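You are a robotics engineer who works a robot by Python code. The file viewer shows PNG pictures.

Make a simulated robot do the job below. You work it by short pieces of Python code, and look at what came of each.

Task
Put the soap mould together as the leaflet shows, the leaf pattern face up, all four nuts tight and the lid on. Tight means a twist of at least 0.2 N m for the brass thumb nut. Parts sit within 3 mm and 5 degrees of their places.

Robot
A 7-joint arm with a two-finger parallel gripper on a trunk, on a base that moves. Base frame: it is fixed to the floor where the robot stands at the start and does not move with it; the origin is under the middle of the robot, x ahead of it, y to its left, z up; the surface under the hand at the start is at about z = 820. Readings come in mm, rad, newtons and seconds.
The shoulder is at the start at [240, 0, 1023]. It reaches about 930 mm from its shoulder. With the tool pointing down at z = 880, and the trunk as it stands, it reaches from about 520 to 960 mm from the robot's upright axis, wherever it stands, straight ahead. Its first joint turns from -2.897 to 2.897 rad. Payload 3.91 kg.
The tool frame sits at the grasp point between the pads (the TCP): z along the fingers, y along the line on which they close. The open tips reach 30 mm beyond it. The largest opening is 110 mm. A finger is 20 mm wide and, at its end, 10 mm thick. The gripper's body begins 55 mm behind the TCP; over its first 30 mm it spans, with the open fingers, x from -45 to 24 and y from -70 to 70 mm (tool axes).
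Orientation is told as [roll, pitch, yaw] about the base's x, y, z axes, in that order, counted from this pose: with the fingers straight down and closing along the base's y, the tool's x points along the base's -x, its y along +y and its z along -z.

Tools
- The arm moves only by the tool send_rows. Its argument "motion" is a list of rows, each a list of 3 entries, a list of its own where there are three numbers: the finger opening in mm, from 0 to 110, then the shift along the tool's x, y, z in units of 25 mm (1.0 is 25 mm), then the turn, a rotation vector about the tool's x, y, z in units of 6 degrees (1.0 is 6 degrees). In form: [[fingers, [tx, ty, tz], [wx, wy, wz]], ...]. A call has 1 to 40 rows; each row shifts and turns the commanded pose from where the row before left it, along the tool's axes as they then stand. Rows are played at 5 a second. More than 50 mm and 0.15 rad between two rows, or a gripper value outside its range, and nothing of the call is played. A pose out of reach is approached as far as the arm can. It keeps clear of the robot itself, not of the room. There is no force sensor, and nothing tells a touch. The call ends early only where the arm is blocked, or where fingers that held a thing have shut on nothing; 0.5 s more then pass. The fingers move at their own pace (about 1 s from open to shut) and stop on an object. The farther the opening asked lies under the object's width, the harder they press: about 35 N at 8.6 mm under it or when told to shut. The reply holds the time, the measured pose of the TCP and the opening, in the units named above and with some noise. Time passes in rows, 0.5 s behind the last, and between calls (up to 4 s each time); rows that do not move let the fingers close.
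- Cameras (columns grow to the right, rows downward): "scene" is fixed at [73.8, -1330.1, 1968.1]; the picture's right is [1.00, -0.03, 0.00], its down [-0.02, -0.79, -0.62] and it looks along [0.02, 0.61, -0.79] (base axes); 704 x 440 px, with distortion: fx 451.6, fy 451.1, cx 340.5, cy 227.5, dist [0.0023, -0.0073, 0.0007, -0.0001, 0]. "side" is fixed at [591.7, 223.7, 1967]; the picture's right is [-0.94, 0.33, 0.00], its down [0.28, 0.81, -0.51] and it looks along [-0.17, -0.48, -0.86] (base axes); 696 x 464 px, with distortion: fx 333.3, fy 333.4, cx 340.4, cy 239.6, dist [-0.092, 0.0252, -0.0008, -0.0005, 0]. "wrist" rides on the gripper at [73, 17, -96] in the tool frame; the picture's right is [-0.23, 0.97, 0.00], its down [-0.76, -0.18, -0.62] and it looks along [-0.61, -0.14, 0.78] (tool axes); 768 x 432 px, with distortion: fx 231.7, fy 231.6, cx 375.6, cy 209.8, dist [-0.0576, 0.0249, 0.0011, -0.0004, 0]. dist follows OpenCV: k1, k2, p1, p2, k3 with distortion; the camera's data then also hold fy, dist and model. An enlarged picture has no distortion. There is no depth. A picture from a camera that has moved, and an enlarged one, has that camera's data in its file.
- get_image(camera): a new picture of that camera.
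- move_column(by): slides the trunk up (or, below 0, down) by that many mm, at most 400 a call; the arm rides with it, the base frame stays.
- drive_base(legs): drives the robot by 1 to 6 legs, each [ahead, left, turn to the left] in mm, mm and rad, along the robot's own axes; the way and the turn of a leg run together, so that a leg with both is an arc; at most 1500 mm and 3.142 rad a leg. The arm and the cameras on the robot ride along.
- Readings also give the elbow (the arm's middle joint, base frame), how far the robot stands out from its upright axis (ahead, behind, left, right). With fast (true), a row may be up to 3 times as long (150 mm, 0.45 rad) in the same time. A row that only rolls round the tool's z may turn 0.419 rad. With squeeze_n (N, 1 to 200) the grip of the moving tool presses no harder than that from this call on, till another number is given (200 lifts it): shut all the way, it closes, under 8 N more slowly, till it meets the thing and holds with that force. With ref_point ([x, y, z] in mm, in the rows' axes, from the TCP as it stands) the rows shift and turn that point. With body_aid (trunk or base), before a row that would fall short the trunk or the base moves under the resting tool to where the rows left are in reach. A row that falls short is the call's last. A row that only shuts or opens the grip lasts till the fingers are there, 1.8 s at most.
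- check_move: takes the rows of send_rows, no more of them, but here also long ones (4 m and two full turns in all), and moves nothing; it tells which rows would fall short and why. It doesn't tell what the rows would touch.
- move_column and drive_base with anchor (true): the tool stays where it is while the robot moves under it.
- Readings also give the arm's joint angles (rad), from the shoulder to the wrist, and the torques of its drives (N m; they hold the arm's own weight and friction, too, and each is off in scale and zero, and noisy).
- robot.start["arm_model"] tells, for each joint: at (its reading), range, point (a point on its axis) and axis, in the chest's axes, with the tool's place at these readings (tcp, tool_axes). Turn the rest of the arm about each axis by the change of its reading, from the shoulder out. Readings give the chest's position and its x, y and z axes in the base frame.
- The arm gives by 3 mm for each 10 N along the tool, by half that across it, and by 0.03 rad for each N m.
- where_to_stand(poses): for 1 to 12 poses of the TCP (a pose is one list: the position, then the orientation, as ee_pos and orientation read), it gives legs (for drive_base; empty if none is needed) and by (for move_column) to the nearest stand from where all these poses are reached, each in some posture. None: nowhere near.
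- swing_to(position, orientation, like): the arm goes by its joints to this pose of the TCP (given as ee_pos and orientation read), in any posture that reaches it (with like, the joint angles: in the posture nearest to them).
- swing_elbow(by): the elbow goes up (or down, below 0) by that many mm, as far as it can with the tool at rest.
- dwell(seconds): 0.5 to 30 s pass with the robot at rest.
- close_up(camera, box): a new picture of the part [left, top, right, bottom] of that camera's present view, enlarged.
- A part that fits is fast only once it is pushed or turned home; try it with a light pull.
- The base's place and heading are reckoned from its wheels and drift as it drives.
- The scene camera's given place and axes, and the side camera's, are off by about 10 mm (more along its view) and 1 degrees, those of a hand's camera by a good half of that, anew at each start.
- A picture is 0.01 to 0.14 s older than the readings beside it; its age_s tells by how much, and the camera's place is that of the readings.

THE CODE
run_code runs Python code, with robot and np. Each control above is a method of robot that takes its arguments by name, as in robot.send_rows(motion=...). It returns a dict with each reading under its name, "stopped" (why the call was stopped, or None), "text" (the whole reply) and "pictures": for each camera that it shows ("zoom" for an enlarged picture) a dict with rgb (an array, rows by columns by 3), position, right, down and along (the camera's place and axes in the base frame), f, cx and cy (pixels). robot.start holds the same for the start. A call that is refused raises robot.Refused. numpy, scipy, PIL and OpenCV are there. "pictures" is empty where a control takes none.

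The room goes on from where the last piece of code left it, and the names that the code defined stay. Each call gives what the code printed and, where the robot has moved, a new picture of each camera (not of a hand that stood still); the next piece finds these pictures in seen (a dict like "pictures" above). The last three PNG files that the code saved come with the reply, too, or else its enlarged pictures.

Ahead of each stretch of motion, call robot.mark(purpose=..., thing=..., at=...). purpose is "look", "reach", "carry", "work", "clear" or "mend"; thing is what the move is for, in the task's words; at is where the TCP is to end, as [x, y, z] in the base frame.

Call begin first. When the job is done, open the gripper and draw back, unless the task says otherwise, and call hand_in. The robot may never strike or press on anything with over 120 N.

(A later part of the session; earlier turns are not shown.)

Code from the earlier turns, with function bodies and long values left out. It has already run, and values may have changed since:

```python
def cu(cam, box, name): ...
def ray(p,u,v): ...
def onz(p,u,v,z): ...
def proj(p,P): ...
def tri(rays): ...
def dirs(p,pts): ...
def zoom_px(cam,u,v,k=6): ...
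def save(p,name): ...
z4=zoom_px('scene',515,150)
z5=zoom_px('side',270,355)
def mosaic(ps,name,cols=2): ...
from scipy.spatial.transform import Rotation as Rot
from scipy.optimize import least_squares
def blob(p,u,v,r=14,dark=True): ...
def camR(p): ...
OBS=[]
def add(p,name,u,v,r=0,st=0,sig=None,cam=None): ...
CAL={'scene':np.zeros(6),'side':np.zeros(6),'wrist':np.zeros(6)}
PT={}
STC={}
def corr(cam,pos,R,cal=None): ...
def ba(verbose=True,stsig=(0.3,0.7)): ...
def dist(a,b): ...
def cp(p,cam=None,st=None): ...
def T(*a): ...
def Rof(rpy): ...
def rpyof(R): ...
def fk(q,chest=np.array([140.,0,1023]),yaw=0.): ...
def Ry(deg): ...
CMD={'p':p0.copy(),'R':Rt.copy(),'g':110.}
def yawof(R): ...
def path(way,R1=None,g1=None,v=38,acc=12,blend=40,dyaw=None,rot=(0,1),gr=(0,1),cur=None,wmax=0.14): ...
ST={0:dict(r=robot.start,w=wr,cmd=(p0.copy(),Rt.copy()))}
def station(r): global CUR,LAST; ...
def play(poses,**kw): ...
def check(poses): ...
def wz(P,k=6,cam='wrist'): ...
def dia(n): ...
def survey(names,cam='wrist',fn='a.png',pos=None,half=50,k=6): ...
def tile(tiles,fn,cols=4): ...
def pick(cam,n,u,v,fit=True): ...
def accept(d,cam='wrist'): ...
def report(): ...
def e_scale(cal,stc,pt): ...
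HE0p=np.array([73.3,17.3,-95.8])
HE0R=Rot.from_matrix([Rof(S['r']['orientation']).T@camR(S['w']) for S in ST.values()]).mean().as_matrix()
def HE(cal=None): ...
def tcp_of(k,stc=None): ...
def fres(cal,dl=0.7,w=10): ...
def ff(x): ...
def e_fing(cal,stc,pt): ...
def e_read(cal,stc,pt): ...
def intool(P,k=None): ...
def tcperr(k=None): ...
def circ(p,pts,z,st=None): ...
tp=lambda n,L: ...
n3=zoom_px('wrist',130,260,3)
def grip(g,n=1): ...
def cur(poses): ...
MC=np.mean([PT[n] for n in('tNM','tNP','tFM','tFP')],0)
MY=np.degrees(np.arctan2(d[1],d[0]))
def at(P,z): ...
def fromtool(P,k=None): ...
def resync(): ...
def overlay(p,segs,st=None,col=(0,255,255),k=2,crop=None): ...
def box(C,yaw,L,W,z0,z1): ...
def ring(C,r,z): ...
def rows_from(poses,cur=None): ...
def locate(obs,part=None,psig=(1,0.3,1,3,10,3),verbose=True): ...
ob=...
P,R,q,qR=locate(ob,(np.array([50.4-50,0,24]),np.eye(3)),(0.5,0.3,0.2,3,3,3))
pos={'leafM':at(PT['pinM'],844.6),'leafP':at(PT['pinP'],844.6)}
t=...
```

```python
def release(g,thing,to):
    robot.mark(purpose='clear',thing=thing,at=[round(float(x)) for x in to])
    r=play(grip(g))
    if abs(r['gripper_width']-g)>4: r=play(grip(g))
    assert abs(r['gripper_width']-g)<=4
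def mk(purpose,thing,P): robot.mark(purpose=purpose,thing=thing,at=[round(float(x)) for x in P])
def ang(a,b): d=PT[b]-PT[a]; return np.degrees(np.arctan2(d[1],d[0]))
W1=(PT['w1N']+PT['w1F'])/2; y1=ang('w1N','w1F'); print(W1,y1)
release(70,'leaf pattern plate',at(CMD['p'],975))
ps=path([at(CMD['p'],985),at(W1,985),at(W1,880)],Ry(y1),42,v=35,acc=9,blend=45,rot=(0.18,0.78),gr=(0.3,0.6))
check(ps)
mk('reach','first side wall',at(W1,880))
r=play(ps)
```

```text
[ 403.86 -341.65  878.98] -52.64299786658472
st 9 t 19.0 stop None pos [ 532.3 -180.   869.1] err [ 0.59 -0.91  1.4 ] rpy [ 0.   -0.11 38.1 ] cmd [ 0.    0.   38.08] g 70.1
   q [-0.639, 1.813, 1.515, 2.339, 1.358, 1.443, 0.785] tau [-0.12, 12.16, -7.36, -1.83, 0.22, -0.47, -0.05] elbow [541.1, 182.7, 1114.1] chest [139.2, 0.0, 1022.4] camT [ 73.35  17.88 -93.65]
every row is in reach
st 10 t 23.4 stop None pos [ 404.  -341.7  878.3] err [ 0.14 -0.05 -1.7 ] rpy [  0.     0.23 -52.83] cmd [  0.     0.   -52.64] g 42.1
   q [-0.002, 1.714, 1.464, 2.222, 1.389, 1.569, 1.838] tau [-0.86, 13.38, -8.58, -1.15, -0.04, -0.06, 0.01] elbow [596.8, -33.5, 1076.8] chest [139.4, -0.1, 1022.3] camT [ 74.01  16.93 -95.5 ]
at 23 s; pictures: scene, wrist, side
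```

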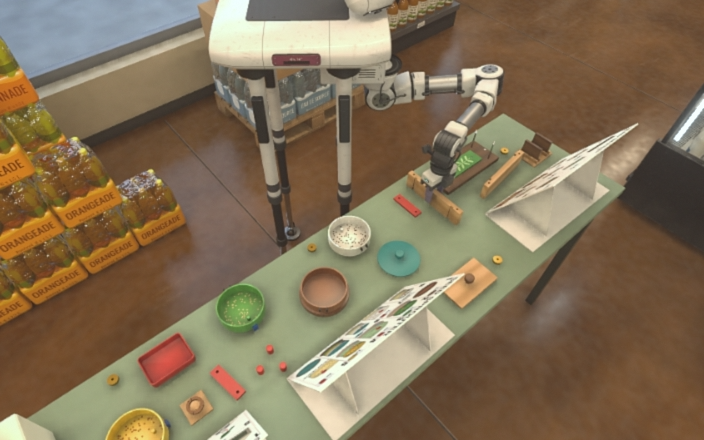

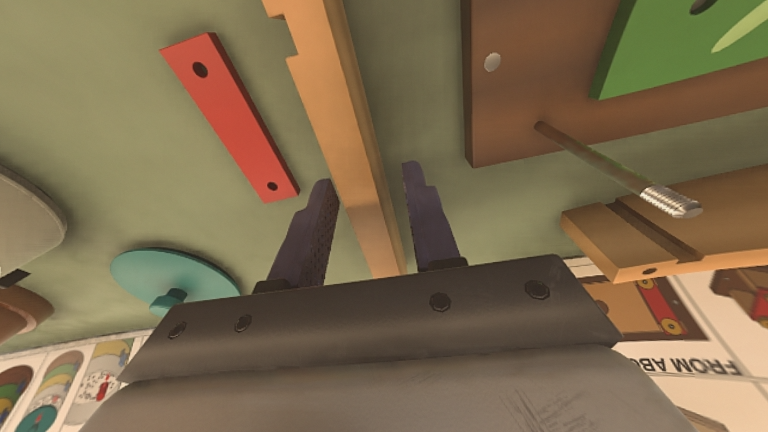

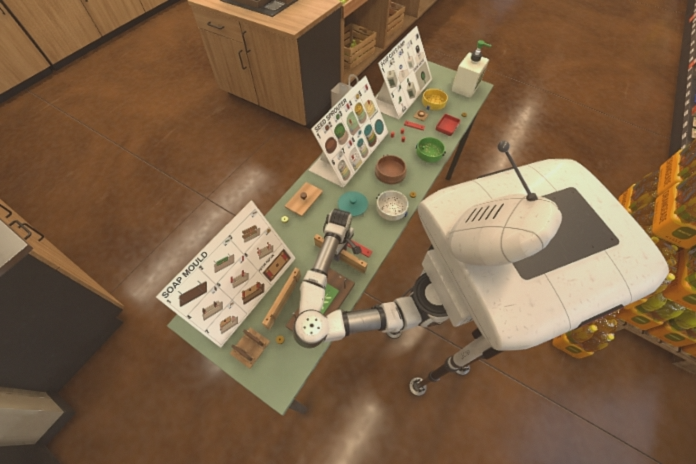

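```python
_=survey(['s1N','s1F','scrM','w2M','tFM'],half=100)
a=zoom_px('wrist',305,45,4); b=wz(PT['tFM']-[0,0,7],4); c=wz(PT['w1F']-[0,0,30],cam='scene'); d=zoom_px('wrist',650,245,4); mosaic([a,b,c,d],'b.png')
```

```text
at 23 s; pictures: a.png, b.png
```

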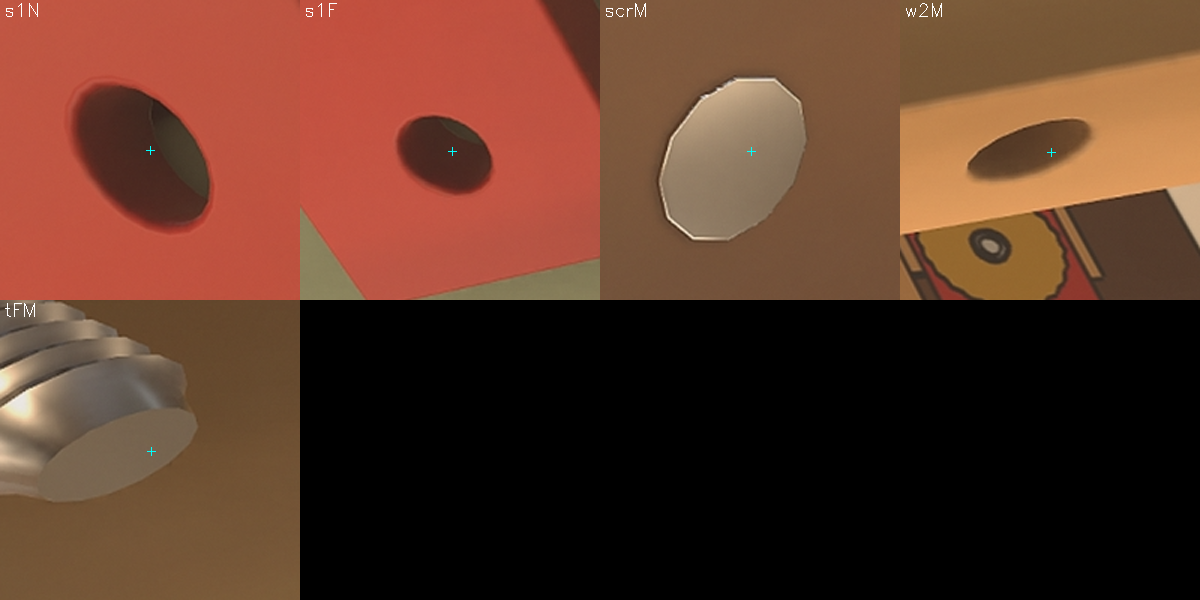

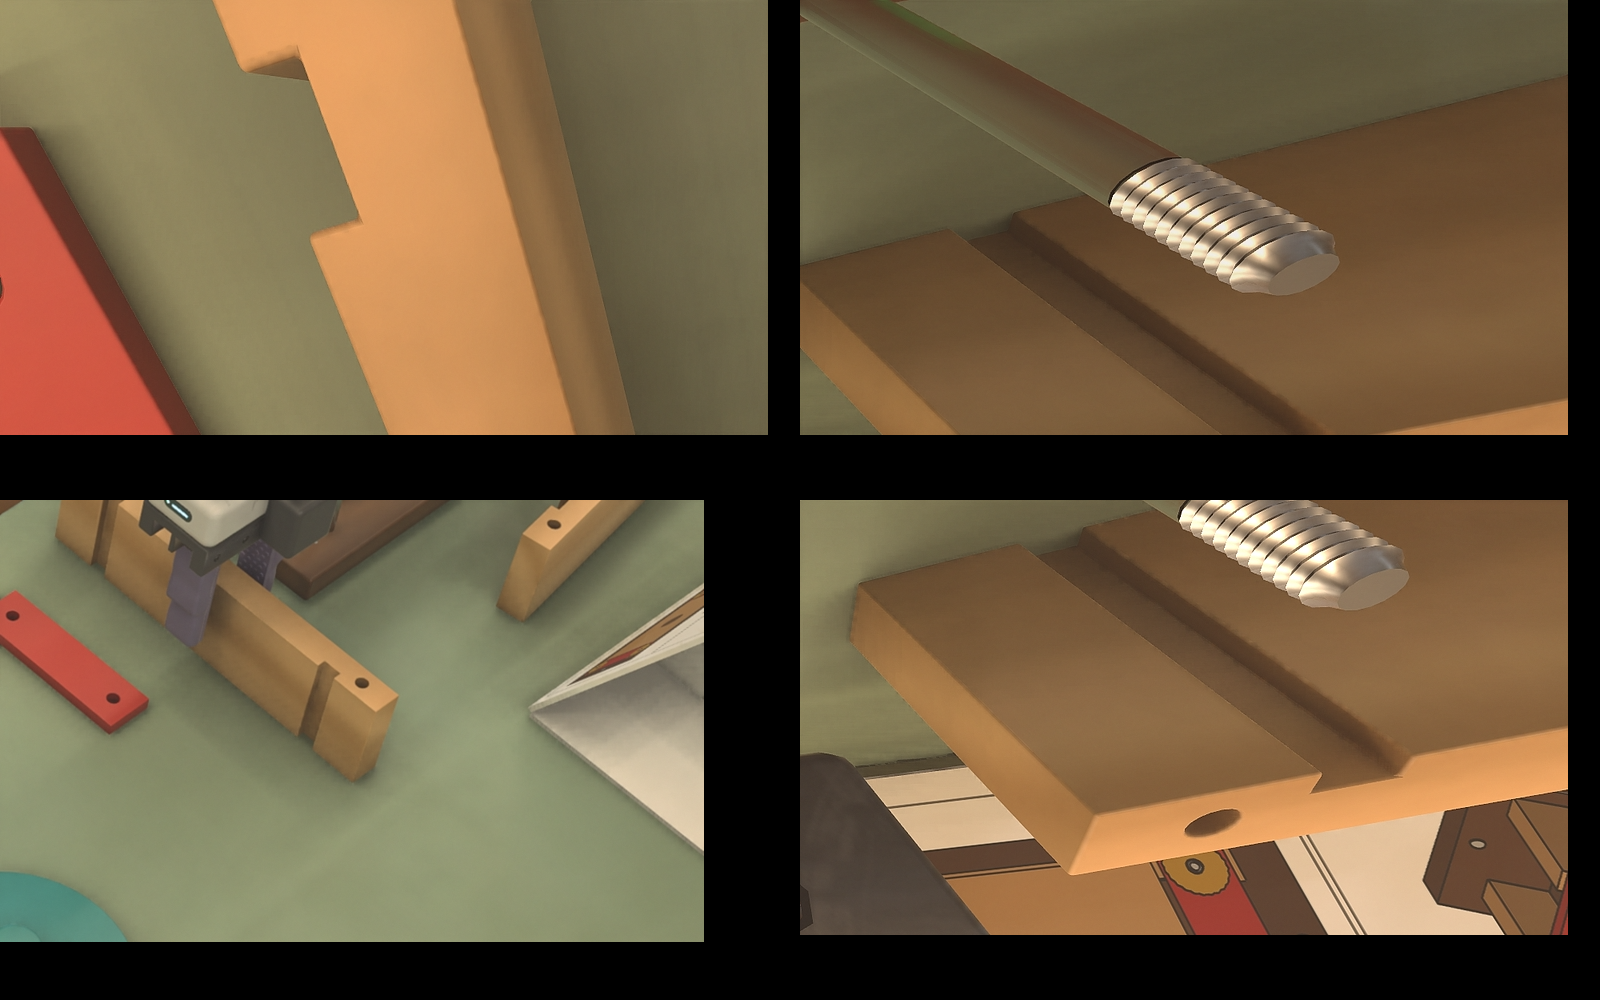

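```python
def accept2(d,cam='wrist',sig=1.0):
    for n,(u,v) in d.items():
        p,a_,b_=pick(cam,n,u,v,False); add(p,n,a_,b_,0,st=CUR,sig=sig)
accept2(dict(s1N=(140,155),s1F=(444,154),scrM=(732,159),w2M=(1030,150),tFM=(118,455)))
s=ba(False,stsig=(1.0,2.5)); tcperr(); print(np.round(s.fun[2*len(OBS)-10:2*len(OBS)],1),HE()[0],CAL['wrist'])
print(intool(PT['w1N']),intool(PT['w1F']))
ca=cp(a,st=CUR)
for uv in [(243,71),(299,46),(362,219),(310,236),(456,0),(578,434),(390,434)]: print(intool(onz(ca,*uv,PT['w1N'][2])))
def mould():
    global MC,MY,U,V
    MC=np.mean([PT[n] for n in('tNM','tNP','tFM','tFP')],0); d=PT['tNP']+PT['tFP']-PT['tNM']-PT['tFM']; MY=np.degrees(np.arctan2(d[1],d[0]))
    U=np.array([np.cos(np.radians(MY)),np.sin(np.radians(MY)),0]);V=np.array([U[1],-U[0],0]); print(MC,MY)
mould()
def uvz(P): d=np.array(P)-MC; return np.array([d@U,d@V,np.array(P)[...,2]]).T
print([uvz(PT[n]) for n in('tNM','tNP','tFM','tFP')])
r=play(grip(0))
assert 15<r['gripper_width']<23
WN=(PT['tNM']+PT['tNP'])/2
mk('carry','first side wall',at(WN,897))
ps=path([at(CMD['p'],1003),at(WN,1003),at(WN,985)],Ry(MY),v=30,acc=8,blend=[22,16],rot=(0.3,0.93))
check(ps); r=play(ps)
```

```text
10 true [ 403.89 -341.02  878.12] err [ 0.03  0.63 -1.88] [ 0.07  0.24 -0.16]
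[ 0.1  0.2 -0.4 -0.1  0.5 -0.3  0.3  0.1 -0.3  0. ] [ 73.85  22.28 -91.39] [ 4.72 -4.06  2.41 -0.71 -5.39 -3.1 ]
[96.28 -0.78 -0.52] [-97.79  -0.15  -1.34]
[84.54 -9.52 -0.58]
[84.88 -4.53 -0.57]
[73.56 -4.56 -0.62]
[73.46 -9.45 -0.62]
[84.56  8.27 -0.55]
[52.82  8.44 -0.69]
[56.96 -9.39 -0.69]
[ 531.81 -179.15  917.18] 38.22606861000993
[array([-97.04, -39.09, 917.17]), array([ 96.97, -39.26, 917.18]), array([-96.92,  39.09, 917.19]), array([ 96.99,  39.26, 917.16])]
st 11 t 24.2 stop None pos [ 404.  -341.7  878.5] err [ 0.14 -0.05 -1.5 ] rpy [  0.     0.23 -52.83] cmd [  0.     0.   -52.64] g 17.8
   q [-0.002, 1.714, 1.464, 2.222, 1.389, 1.569, 1.838] tau [0.11, 13.94, -8.56, -1.31, -0.05, -0.07, -0.02] elbow [596.8, -33.5, 1076.8] chest [139.4, -0.1, 1022.3] camT [ 74.09  16.99 -95.4 ]
every row is in reach
st 12 t 28.6 stop None pos [ 508.5 -148.1  983.9] err [ 0.96  0.3  -1.1 ] rpy [ 0.23  0.23 38.22] cmd [ 0.    0.   38.23] g 17.7
   q [-0.777, 1.909, 1.161, 2.327, 1.042, 1.616, 0.84] tau [0.38, 12.09, -7.43, -4.36, -0.05, -0.17, -0.03] elbow [502.2, 213.0, 1153.9] chest [140.9, -0.9, 1021.8] camT [ 73.84  16.86 -96.44]
at 29 s; pictures: scene, wrist, side
```

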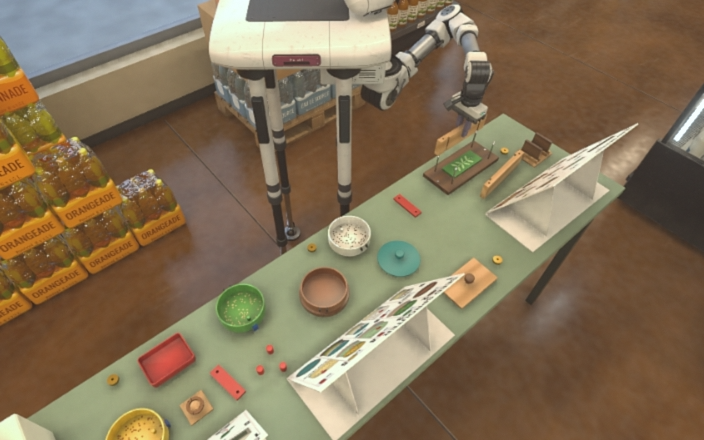

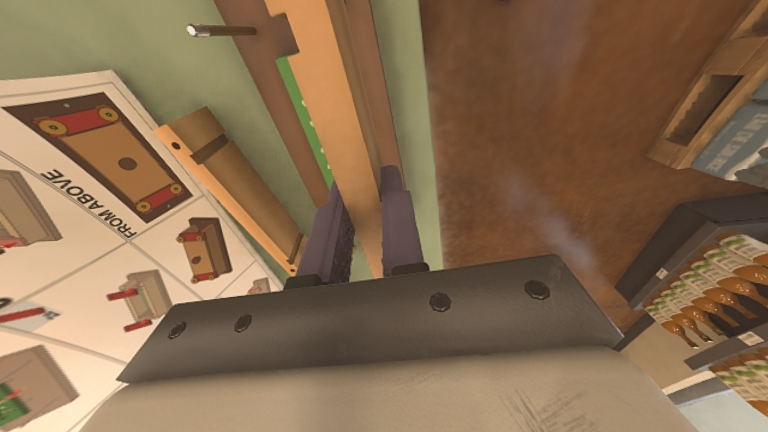

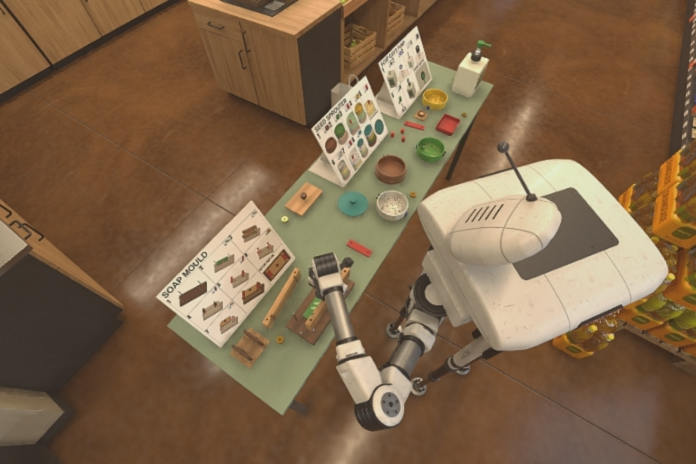

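```python
def cmdtool(P): return np.array(P,float)@CMD['R'].T+CMD['p']
pos={'wa':cmdtool([96.3,0,-0.5]),'wb':cmdtool([-97.7,0,-1.3])}
t=survey(['wa','wb'],'scene',None,pos,half=25)+survey(['wa','wb'],'side',None,pos,half=25)+survey(['tFM','w2M','w2P'],'wrist',None,half=70)
tile(t,'a.png',4)
a=zoom_px('wrist',305,45,4); b=wz(at(WN,940),cam='scene'); save(a,'b.png')
save(overlay(b,box(WN,MY,222,18,925,985)),'c.png')
```

```text
at 29 s; pictures: a.png, b.png, c.png
```

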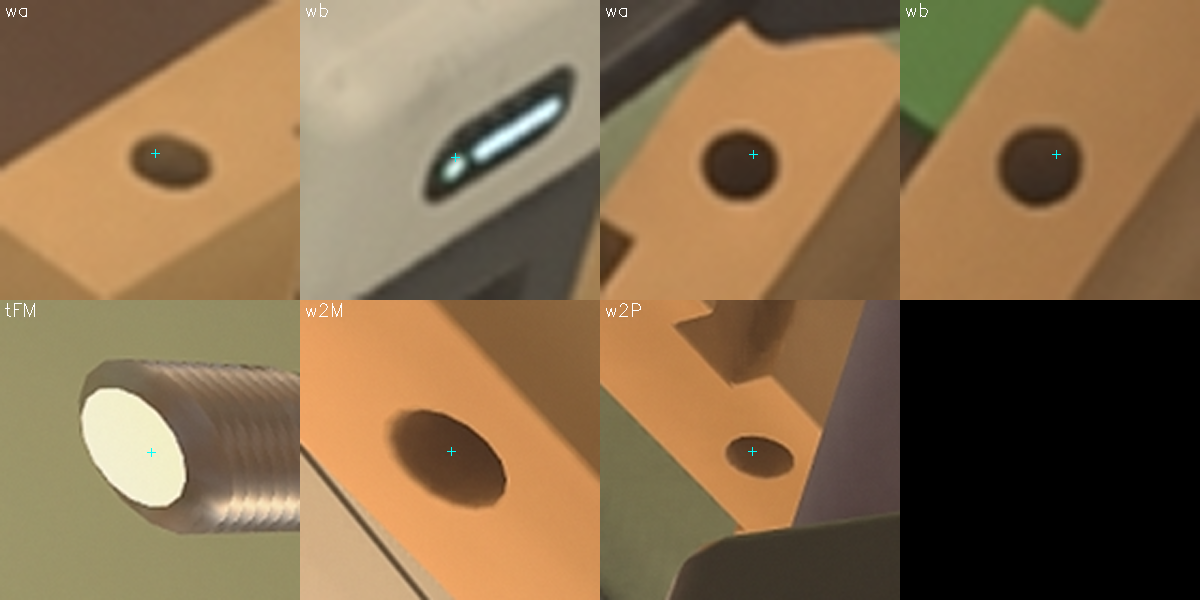

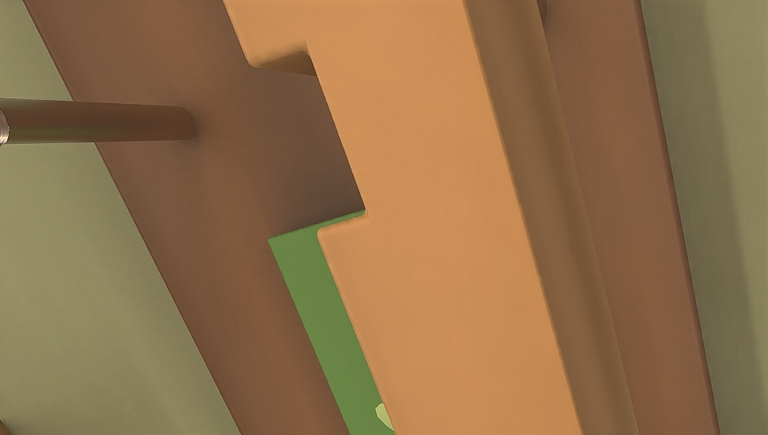

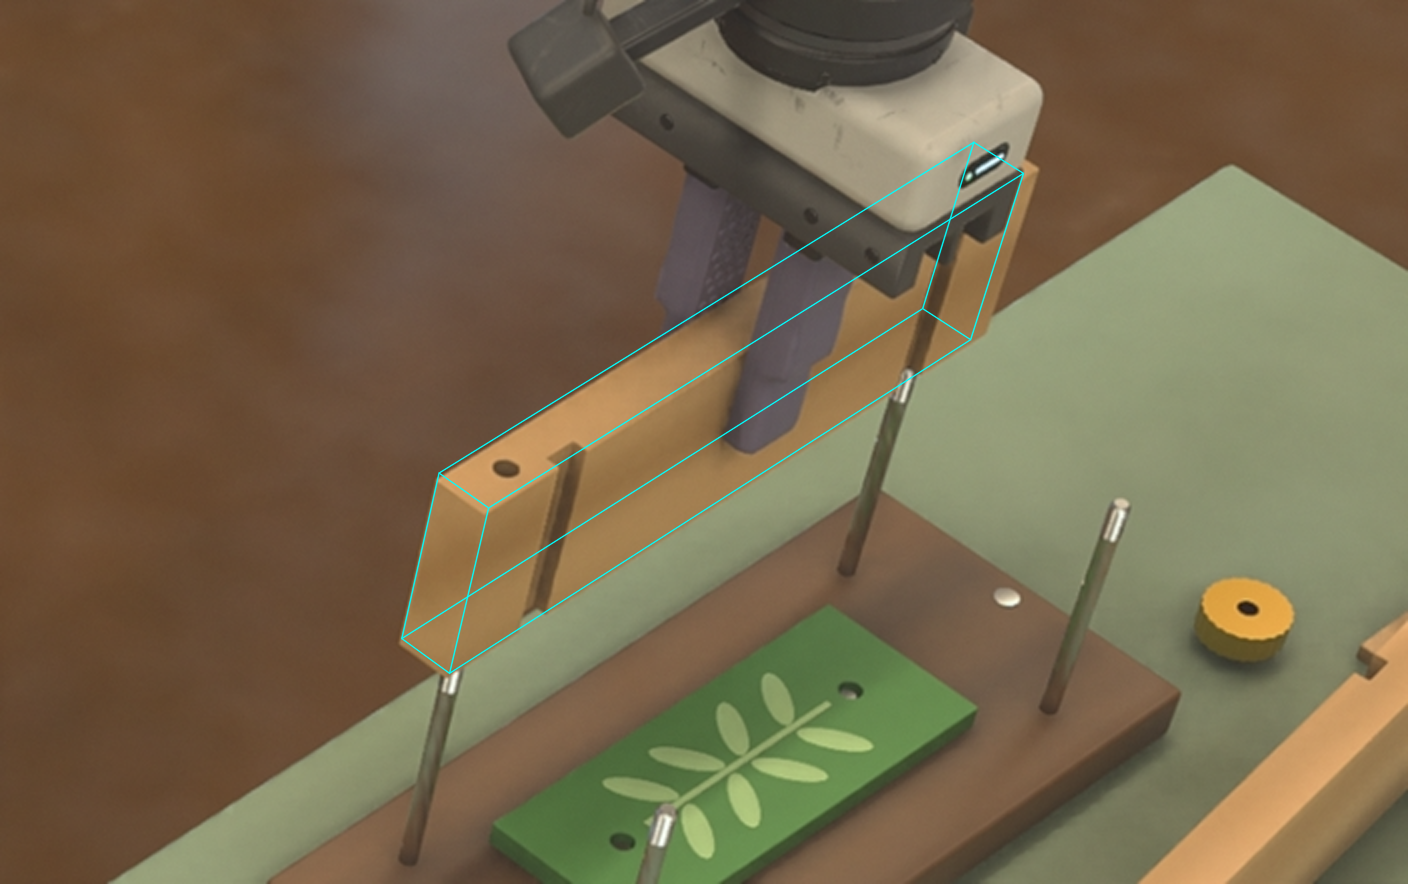

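```python
ob=[('P',[97,0,0],pick('scene','wa',171,161)),('P',[97,0,0],pick('side','wa',739,165)),('P',[-97,0,0],pick('side','wb',1040,166)),
('W',PT['tFM'],pick('wrist','tFM',134,447,False)),('W',PT['w2M'],pick('wrist','w2M',446,458,False)),('W',PT['w2P'],pick('wrist','w2P',759,456,False)),
('P',[85.6,-3.8,0],(a,306,41),3),('P',[74.3,-3.85,0],(a,368,213),3),('P',[74.2,-8.75,0],(a,316,231),3)]
P,R,q,qR=locate(ob,(np.array([-0.7,0,-0.9]),Rot.from_rotvec([0,-0.004,0]).as_matrix()),(0.5,0.3,0.4,2,4,3))
def partw(X): return (np.array(X,float)@qR.T+q)@R.T+P
print(uvz(partw([[97,0,60],[-97,0,60],[97,0,0],[-97,0,0]])))
print(proj(cp(b),partw([[113,-9,60],[-113,-9,60],[-113,-9,0],[113,-9,0],[113,9,60]]))*2+.5)
```

```text
res [-0.8, -0.2, -0.3, -0.8, 0.2, -0.5, -0.5, -0.6, 0.7, 0.1, -0.5, 0.5, 0.3, 0.5, 0.3, 0.7, 0.3, 0.4]
tcp [ 509.05 -148.34  983.89] -cmd [ 1.51  0.06 -1.11] rpy [ 0.21  0.26 38.11] +- [0.12 0.16 0.3  1.14 1.05 0.8 ]
part in tool [-0.61 -0.06 -0.58] [ 0.   -0.04 -0.05] | world [ 509.57 -148.01  984.46] [ 0.21 -0.01 38.16]
[[-95.19 -38.54 924.45]
 [ 98.81 -38.32 924.48]
 [-95.2  -38.33 984.45]
 [ 98.8  -38.11 984.48]]
[[ 449.93  675.79]
 [ 980.51  336.73]
 [1034.22  170.9 ]
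 [ 489.56  510.99]
 [ 402.23  640.87]]
at 29 s; pictures: none, as the robot has not moved
```

```python
c0=CMD['p']-1.8*U-0.8*V
r=play(path([c0-[0,0,3],c0-[0,0,16]],v=5,acc=2.5,blend=1))
pos={'wa':at(PT['tNM'],968.5),'wb':at(PT['tNP'],968.5)}
t=survey(['wa'],'scene',None,pos,half=25)+survey(['wa','wb'],'side',None,pos,half=25)
tile(t,'a.png',4); a=zoom_px('wrist',305,45,4); save(a,'b.png')
```

```text
st 13 t 29.9 stop None pos [ 506.7 -148.4  969.4] err [1.07 0.48 0.4 ] rpy [ 0.11  0.23 38.22] cmd [ 0.    0.   38.23] g 17.7
   q [-0.773, 1.899, 1.194, 2.353, 1.073, 1.592, 0.826] tau [-0.01, 10.86, -7.66, -3.58, 0.09, -0.1, -0.08] elbow [503.4, 212.9, 1150.5] chest [140.8, -0.9, 1021.8] camT [ 74.18  16.55 -95.37]
at 30 s; pictures: scene, wrist, side, a.png, b.png
```

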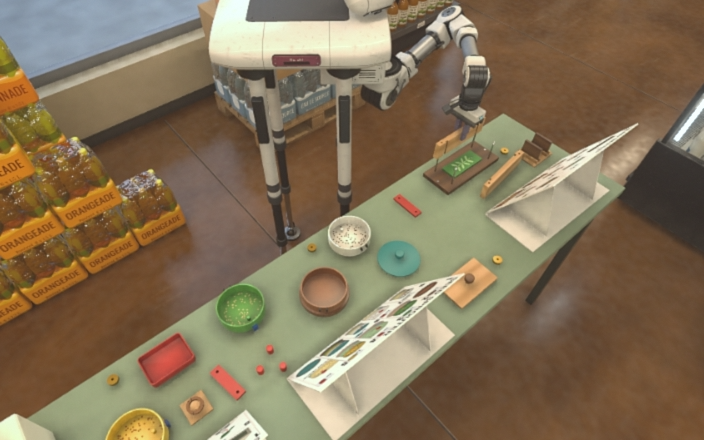

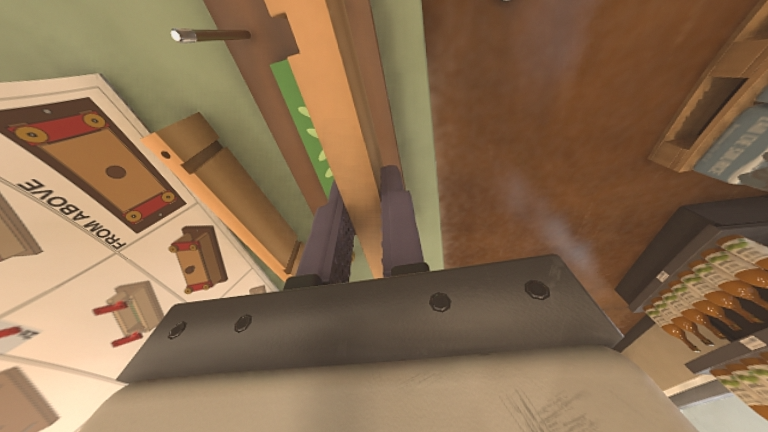

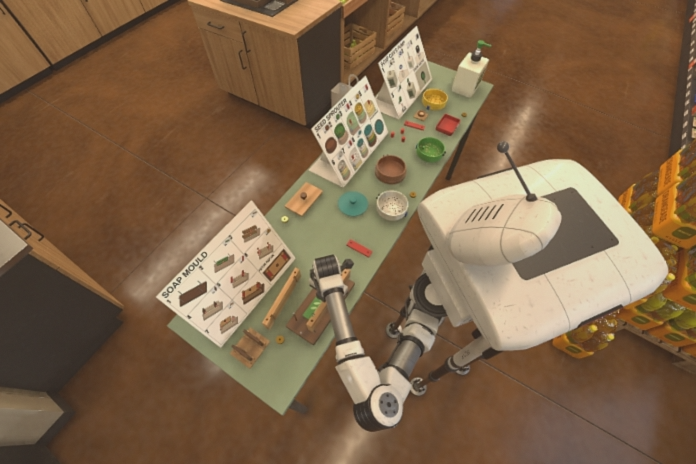

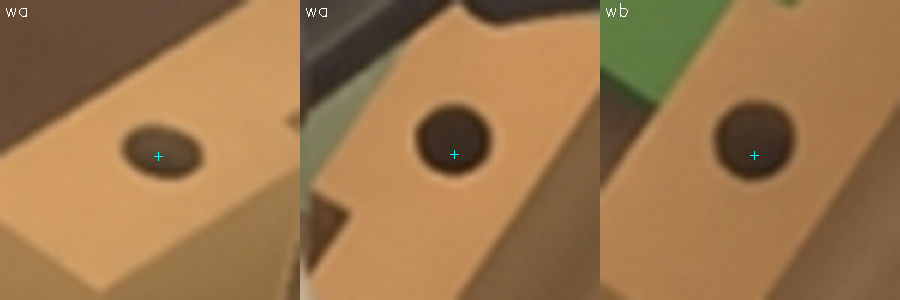

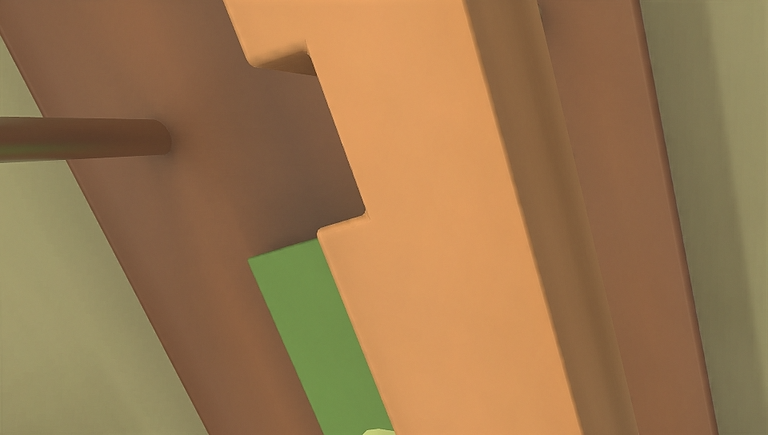

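```python
r=play(path([at(CMD['p'],895.6)-0.3*V],v=14,acc=4))
pos={'wa':at(PT['tNM'],897),'wb':at(PT['tNP'],897)}
t=survey(['wa'],'scene',None,pos,half=35)+survey(['wa','wb'],'side',None,pos,half=35)
tile(t,'a.png',4); b=wz(at(WN,880),cam='scene'); save(overlay(b,box(WN,MY,226,18,837,897)),'c.png')
```

```text
st 14 t 31.9 stop None pos [ 505.2 -147.8  896.2] err [-0.24  0.85  0.6 ] rpy [ 0.11  0.23 38.1 ] cmd [ 0.    0.   38.23] g 17.7
   q [-0.759, 1.831, 1.389, 2.436, 1.262, 1.487, 0.785] tau [0.45, 11.87, -6.87, -1.89, -0.12, -0.16, 0.06] elbow [514.9, 215.5, 1122.7] chest [140.7, -0.8, 1021.9] camT [ 73.84  16.23 -95.77]
at 32 s; pictures: scene, wrist, side, a.png, c.png
```

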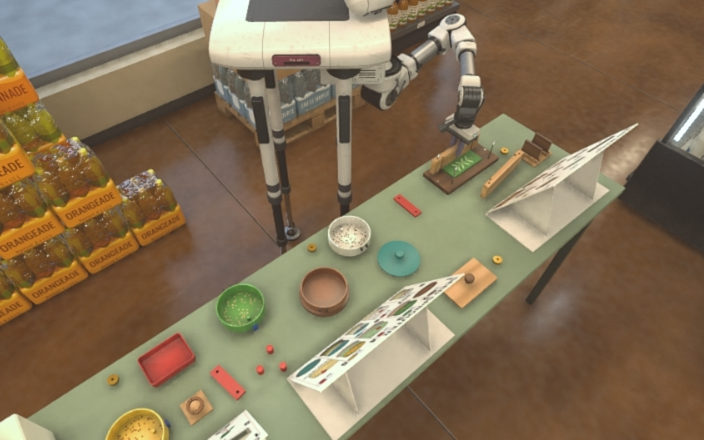

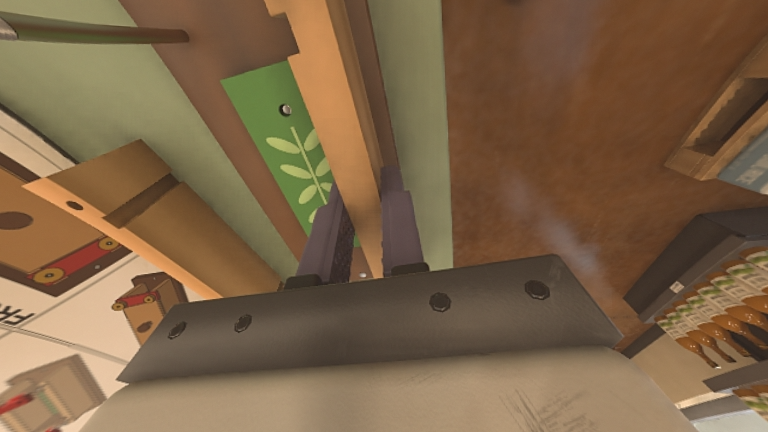

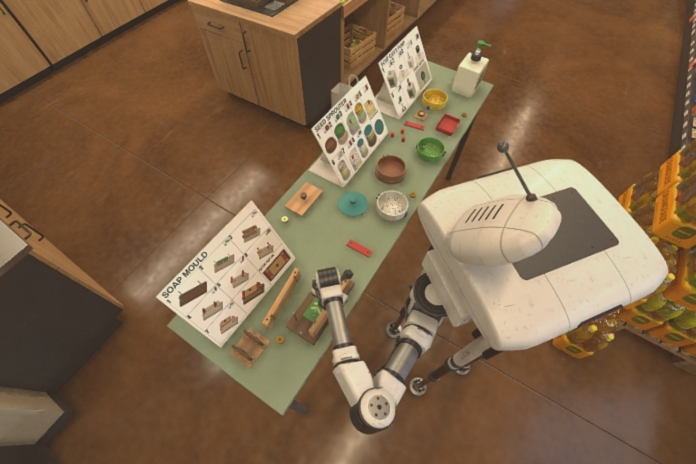

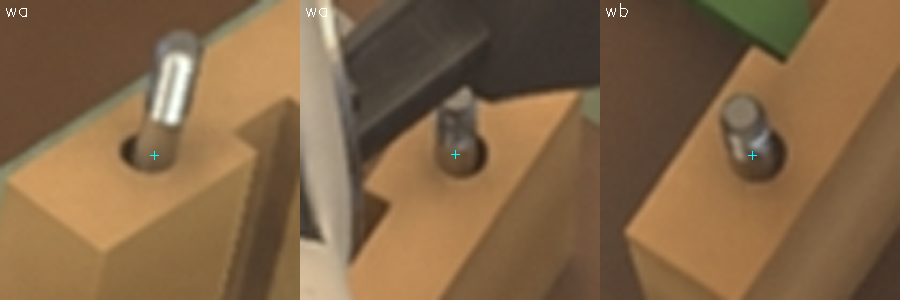

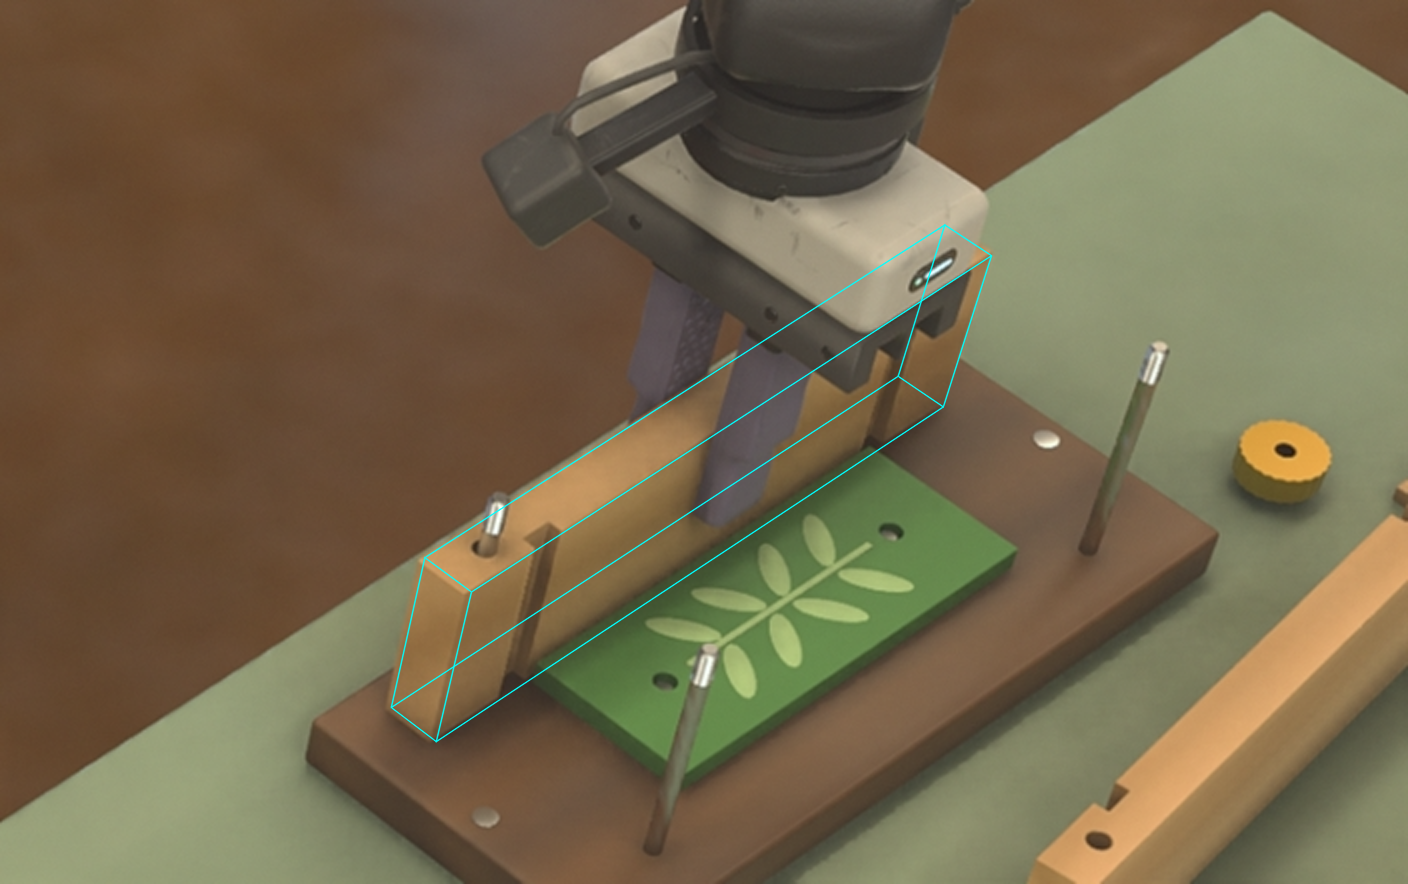

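```python
W2=(PT['w2M']+PT['w2P'])/2; y2=ang('w2M','w2P'); print(W2,y2)
release(42,'first side wall',at(CMD['p'],970))
mk('reach','second side wall',at(W2,879))
r=play(path([at(CMD['p'],975),at(W2,975),at(W2,879.5)],Ry(y2),42,v=35,acc=9,blend=40,rot=(0.2,0.8)))
assert np.linalg.norm(np.array(r['ee_pos'])-CMD['p'])<4
r=play(grip(0))
if r['gripper_width']>20: r=play(grip(0))
assert 15<r['gripper_width']<20
WF=(PT['tFM']+PT['tFP'])/2
mk('carry','second side wall',at(WF,897))
r=play(path([at(CMD['p'],1003),at(WF,1003),at(WF,984)],Ry(MY),v=30,acc=8,blend=[22,16],rot=(0.4,0.9)))
pos={'wa':cmdtool([97,0,0]),'wb':cmdtool([-97,0,0])}
t=survey(['wa','wb'],'scene',None,pos,half=25)+survey(['wa','wb'],'side',None,pos,half=25)+survey(['tNM','tNP','pinM','pinP','nutA','nutB'],'wrist',None,half=70)
tile(t,'a.png',4)
a=zoom_px('wrist',305,45,4); save(a,'b.png')
```

```text
[ 657.1  -239.25  879.04] 45.27065722325586
st 15 t 32.7 stop None pos [ 506.  -148.7  895.8] err [ 0.56 -0.05  0.2 ] rpy [ 0.11  0.23 38.1 ] cmd [ 0.    0.   38.23] g 41.7
   q [-0.757, 1.831, 1.393, 2.436, 1.265, 1.485, 0.785] tau [-0.23, 11.37, -7.62, -2.02, -0.1, -0.01, -0.03] elbow [513.3, 216.5, 1119.6] chest [140.7, -0.9, 1021.8] camT [ 72.56  16.25 -96.18]
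st 16 t 35.7 stop None pos [ 655.9 -238.9  880.4] err [-1.2   0.35  0.9 ] rpy [-0.17  0.11 45.32] cmd [ 0.    0.   45.27] g 41.7
   q [-0.426, 1.803, 1.58, 1.873, 1.354, 1.492, 0.913] tau [-0.46, 15.48, -9.2, -1.41, 0.02, -0.12, -0.04] elbow [574.0, 112.3, 1101.6] chest [140.7, -0.9, 1021.8] camT [ 74.2   16.82 -93.5 ]
st 17 t 36.9 stop None pos [ 655.9 -238.8  880.3] err [-1.2   0.45  0.8 ] rpy [-0.17  0.11 45.32] cmd [ 0.    0.   45.27] g 17.3
   q [-0.426, 1.803, 1.58, 1.873, 1.354, 1.492, 0.913] tau [-0.31, 15.9, -9.71, -1.31, -0.15, -0.01, 0.0] elbow [574.0, 112.3, 1101.6] chest [140.7, -0.9, 1021.8] camT [ 74.27  16.75 -93.6 ]
st 18 t 39.7 stop None pos [ 554.5 -209.9  984. ] err [-1.57 -0.    0.  ] rpy [ 0.06  0.   37.99] cmd [ 0.    0.   38.23] g 17.2
   q [-0.552, 1.883, 1.264, 2.124, 1.145, 1.655, 0.84] tau [-0.32, 12.81, -8.32, -3.48, 0.01, -0.16, -0.03] elbow [547.8, 145.4, 1141.4] chest [139.9, 0.2, 1023.0] camT [ 73.75  16.95 -93.88]
tNM out
nutB out
at 40 s; pictures: scene, wrist, side, a.png, b.png
```

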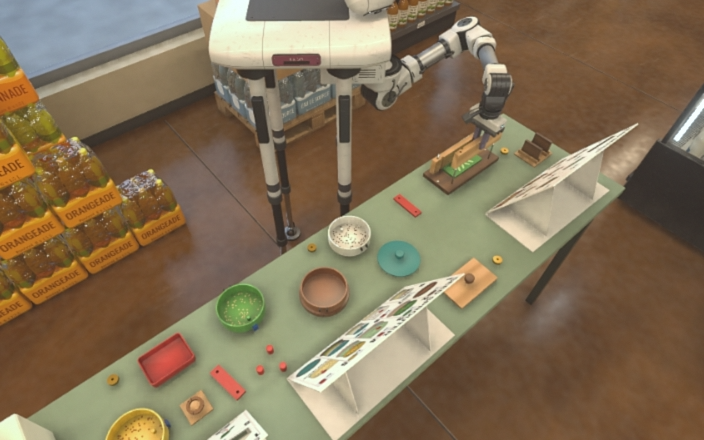

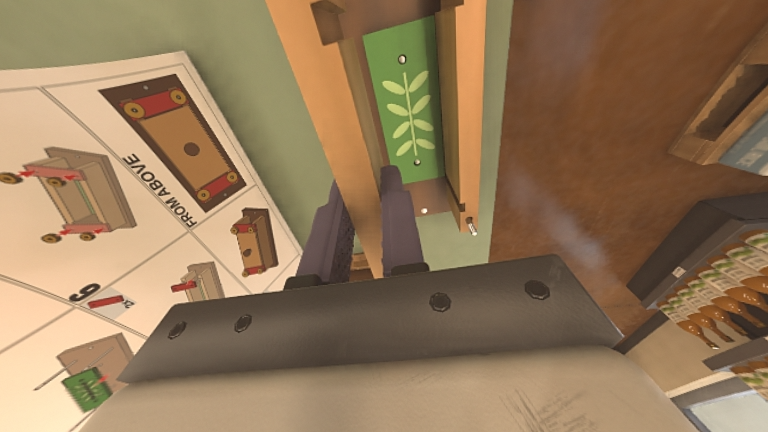

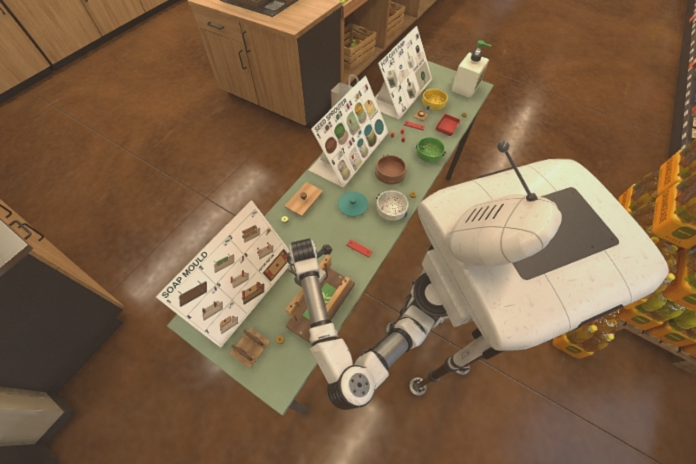

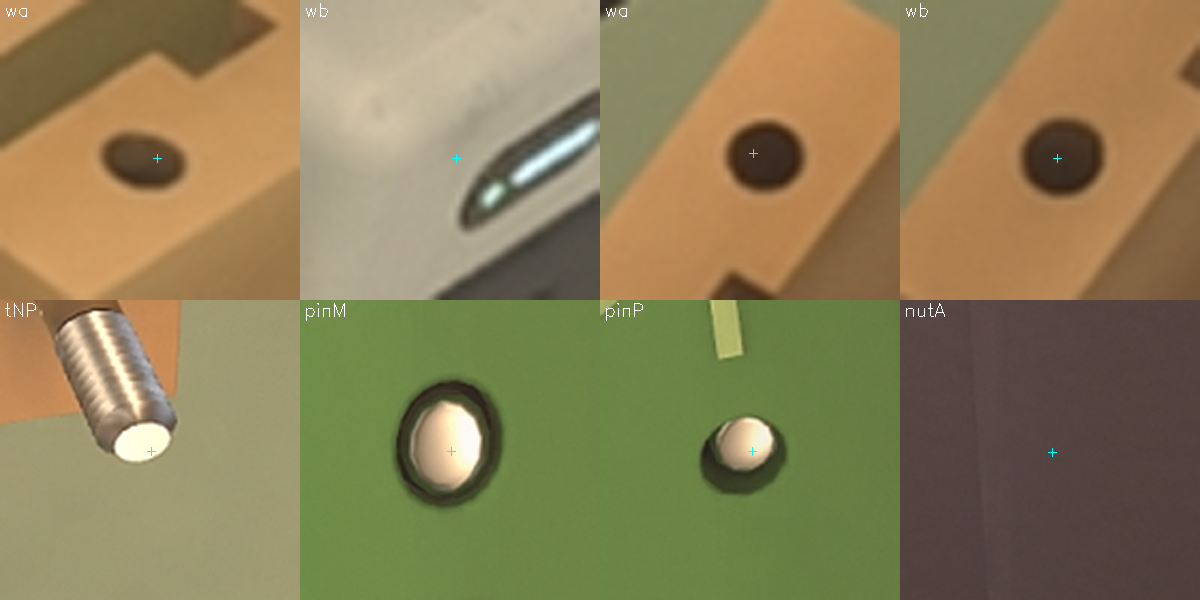

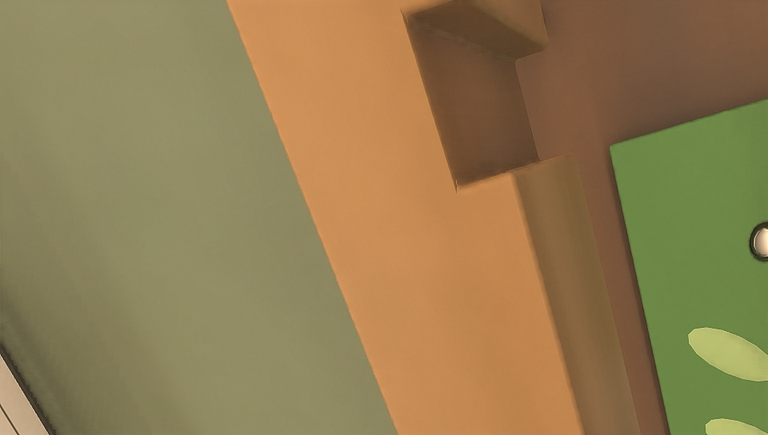

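```python
ob=[('P',[97,0,0],pick('scene','wa',144,160)),('P',[97,0,0],pick('side','wa',765,156)),('P',[-97,0,0],pick('side','wb',1062,157)),
('W',PT['tNP'],pick('wrist','tNP',143,441,False)),('W',PT['pinM'],pick('wrist','pinM',446,446,False)),('W',PT['pinP'],pick('wrist','pinP',745,444,False)),
('P',[85.6,3.8,0],(a,402,12),3),('P',[74.3,3.85,0],(a,455,192),3),('P',[74.3,8.9,0],(a,513,174),3),('P',[74.3,8.9,60],(a,574,151),2),('P',[85.6,8.9,60],(a,549,49),2)]
P,R,q,qR=locate(ob,(np.array([0,0,0.8]),np.eye(3)),(1,0.3,1,2,4,3))
print(uvz(partw([[97,0,60],[-97,0,60],[97,0,0],[-97,0,0]])))
def T(*a):
    P,e=tri([ray(cp(p,st=p.get('st')),u,v) for p,u,v in a]); return P
E1=np.array([T((z4,*a_),(z5,*b_)) for a_,b_ in [((413,162),(298,141)),((421,157),(289,153)),((516,216),(202,90)),((507,221),(211,79))]])
E2=np.array([T((z4,*a_),(z5,*b_)) for a_,b_ in [((473,119),(229,231)),((481,114),(220,243)),((576,171),(133,178)),((568,177),(142,167))]])
print(E1,E2,E1.mean(0),E2.mean(0))
print([onz(cp(n3,st=3),*uv,884) for uv in [(300,811),(355,838),(15,873),(64,896)]],[onz(cp(n3,st=3),*uv,824) for uv in [(569,604),(546,577)]])
e1=wz(E1.mean(0),cam='scene');e2=wz(E1.mean(0),cam='side')
segs=box(E1.mean(0),-51.8,68,9,824,884)+box(E2.mean(0),-51.8,68,9,824,884)
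tile([overlay(e1,segs,k=3,crop=((E1+E2).mean(0)/2-[0,0,30],370)),overlay(e2,segs,k=3,crop=((E1+E2).mean(0)/2-[0,0,30],370))],'a.png')
save(overlay(n3,segs,st=3),'b.png')
```

```text
res [0.1, 0.2, 0.1, 0.2, 0.0, -0.0, -0.3, -0.4, -0.3, 0.2, 0.7, 0.1, -0.3, 0.4, 0.4, -0.5, 0.1, -0.1, -0.1, 1.4, -0.2, -1.4]
tcp [ 554.76 -210.28  983.07] -cmd [-1.31 -0.39 -0.93] rpy [ 0.03  0.03 38.01] +- [0.12 0.15 0.27 1.29 1.05 0.91]
part in tool [-0.73  0.01 -0.13] [-0.01  0.01  0.03] | world [ 555.33 -209.83  983.2 ] [ 0.05  0.03 37.97]
[[-97.53  38.18 923.25]
 [ 96.46  39.04 923.15]
 [-97.5   38.23 983.25]
 [ 96.5   39.09 983.15]]
[[ 762.86 -106.65  883.84]
 [ 769.27 -101.74  883.35]
 [ 810.58 -154.55  883.49]
 [ 804.06 -159.05  883.8 ]] [[ 809.96  -69.59  884.66]
 [ 816.17  -64.88  884.47]
 [ 857.47 -117.11  884.35]
 [ 851.53 -121.71  883.83]] [ 786.69 -130.5   883.62] [833.78 -93.32 884.33]
[array([1755.93, -370.07,  884.  ]), array([2144.63, -416.06,  884.  ]), array([ 3949.19, -1526.24,   884.  ]), array([ 8394.15, -3242.8 ,   884.  ])] [array([1226.92, -138.38,  824.  ]), array([1173.2 , -145.92,  824.  ])]
at 40 s; pictures: a.png, b.png
```

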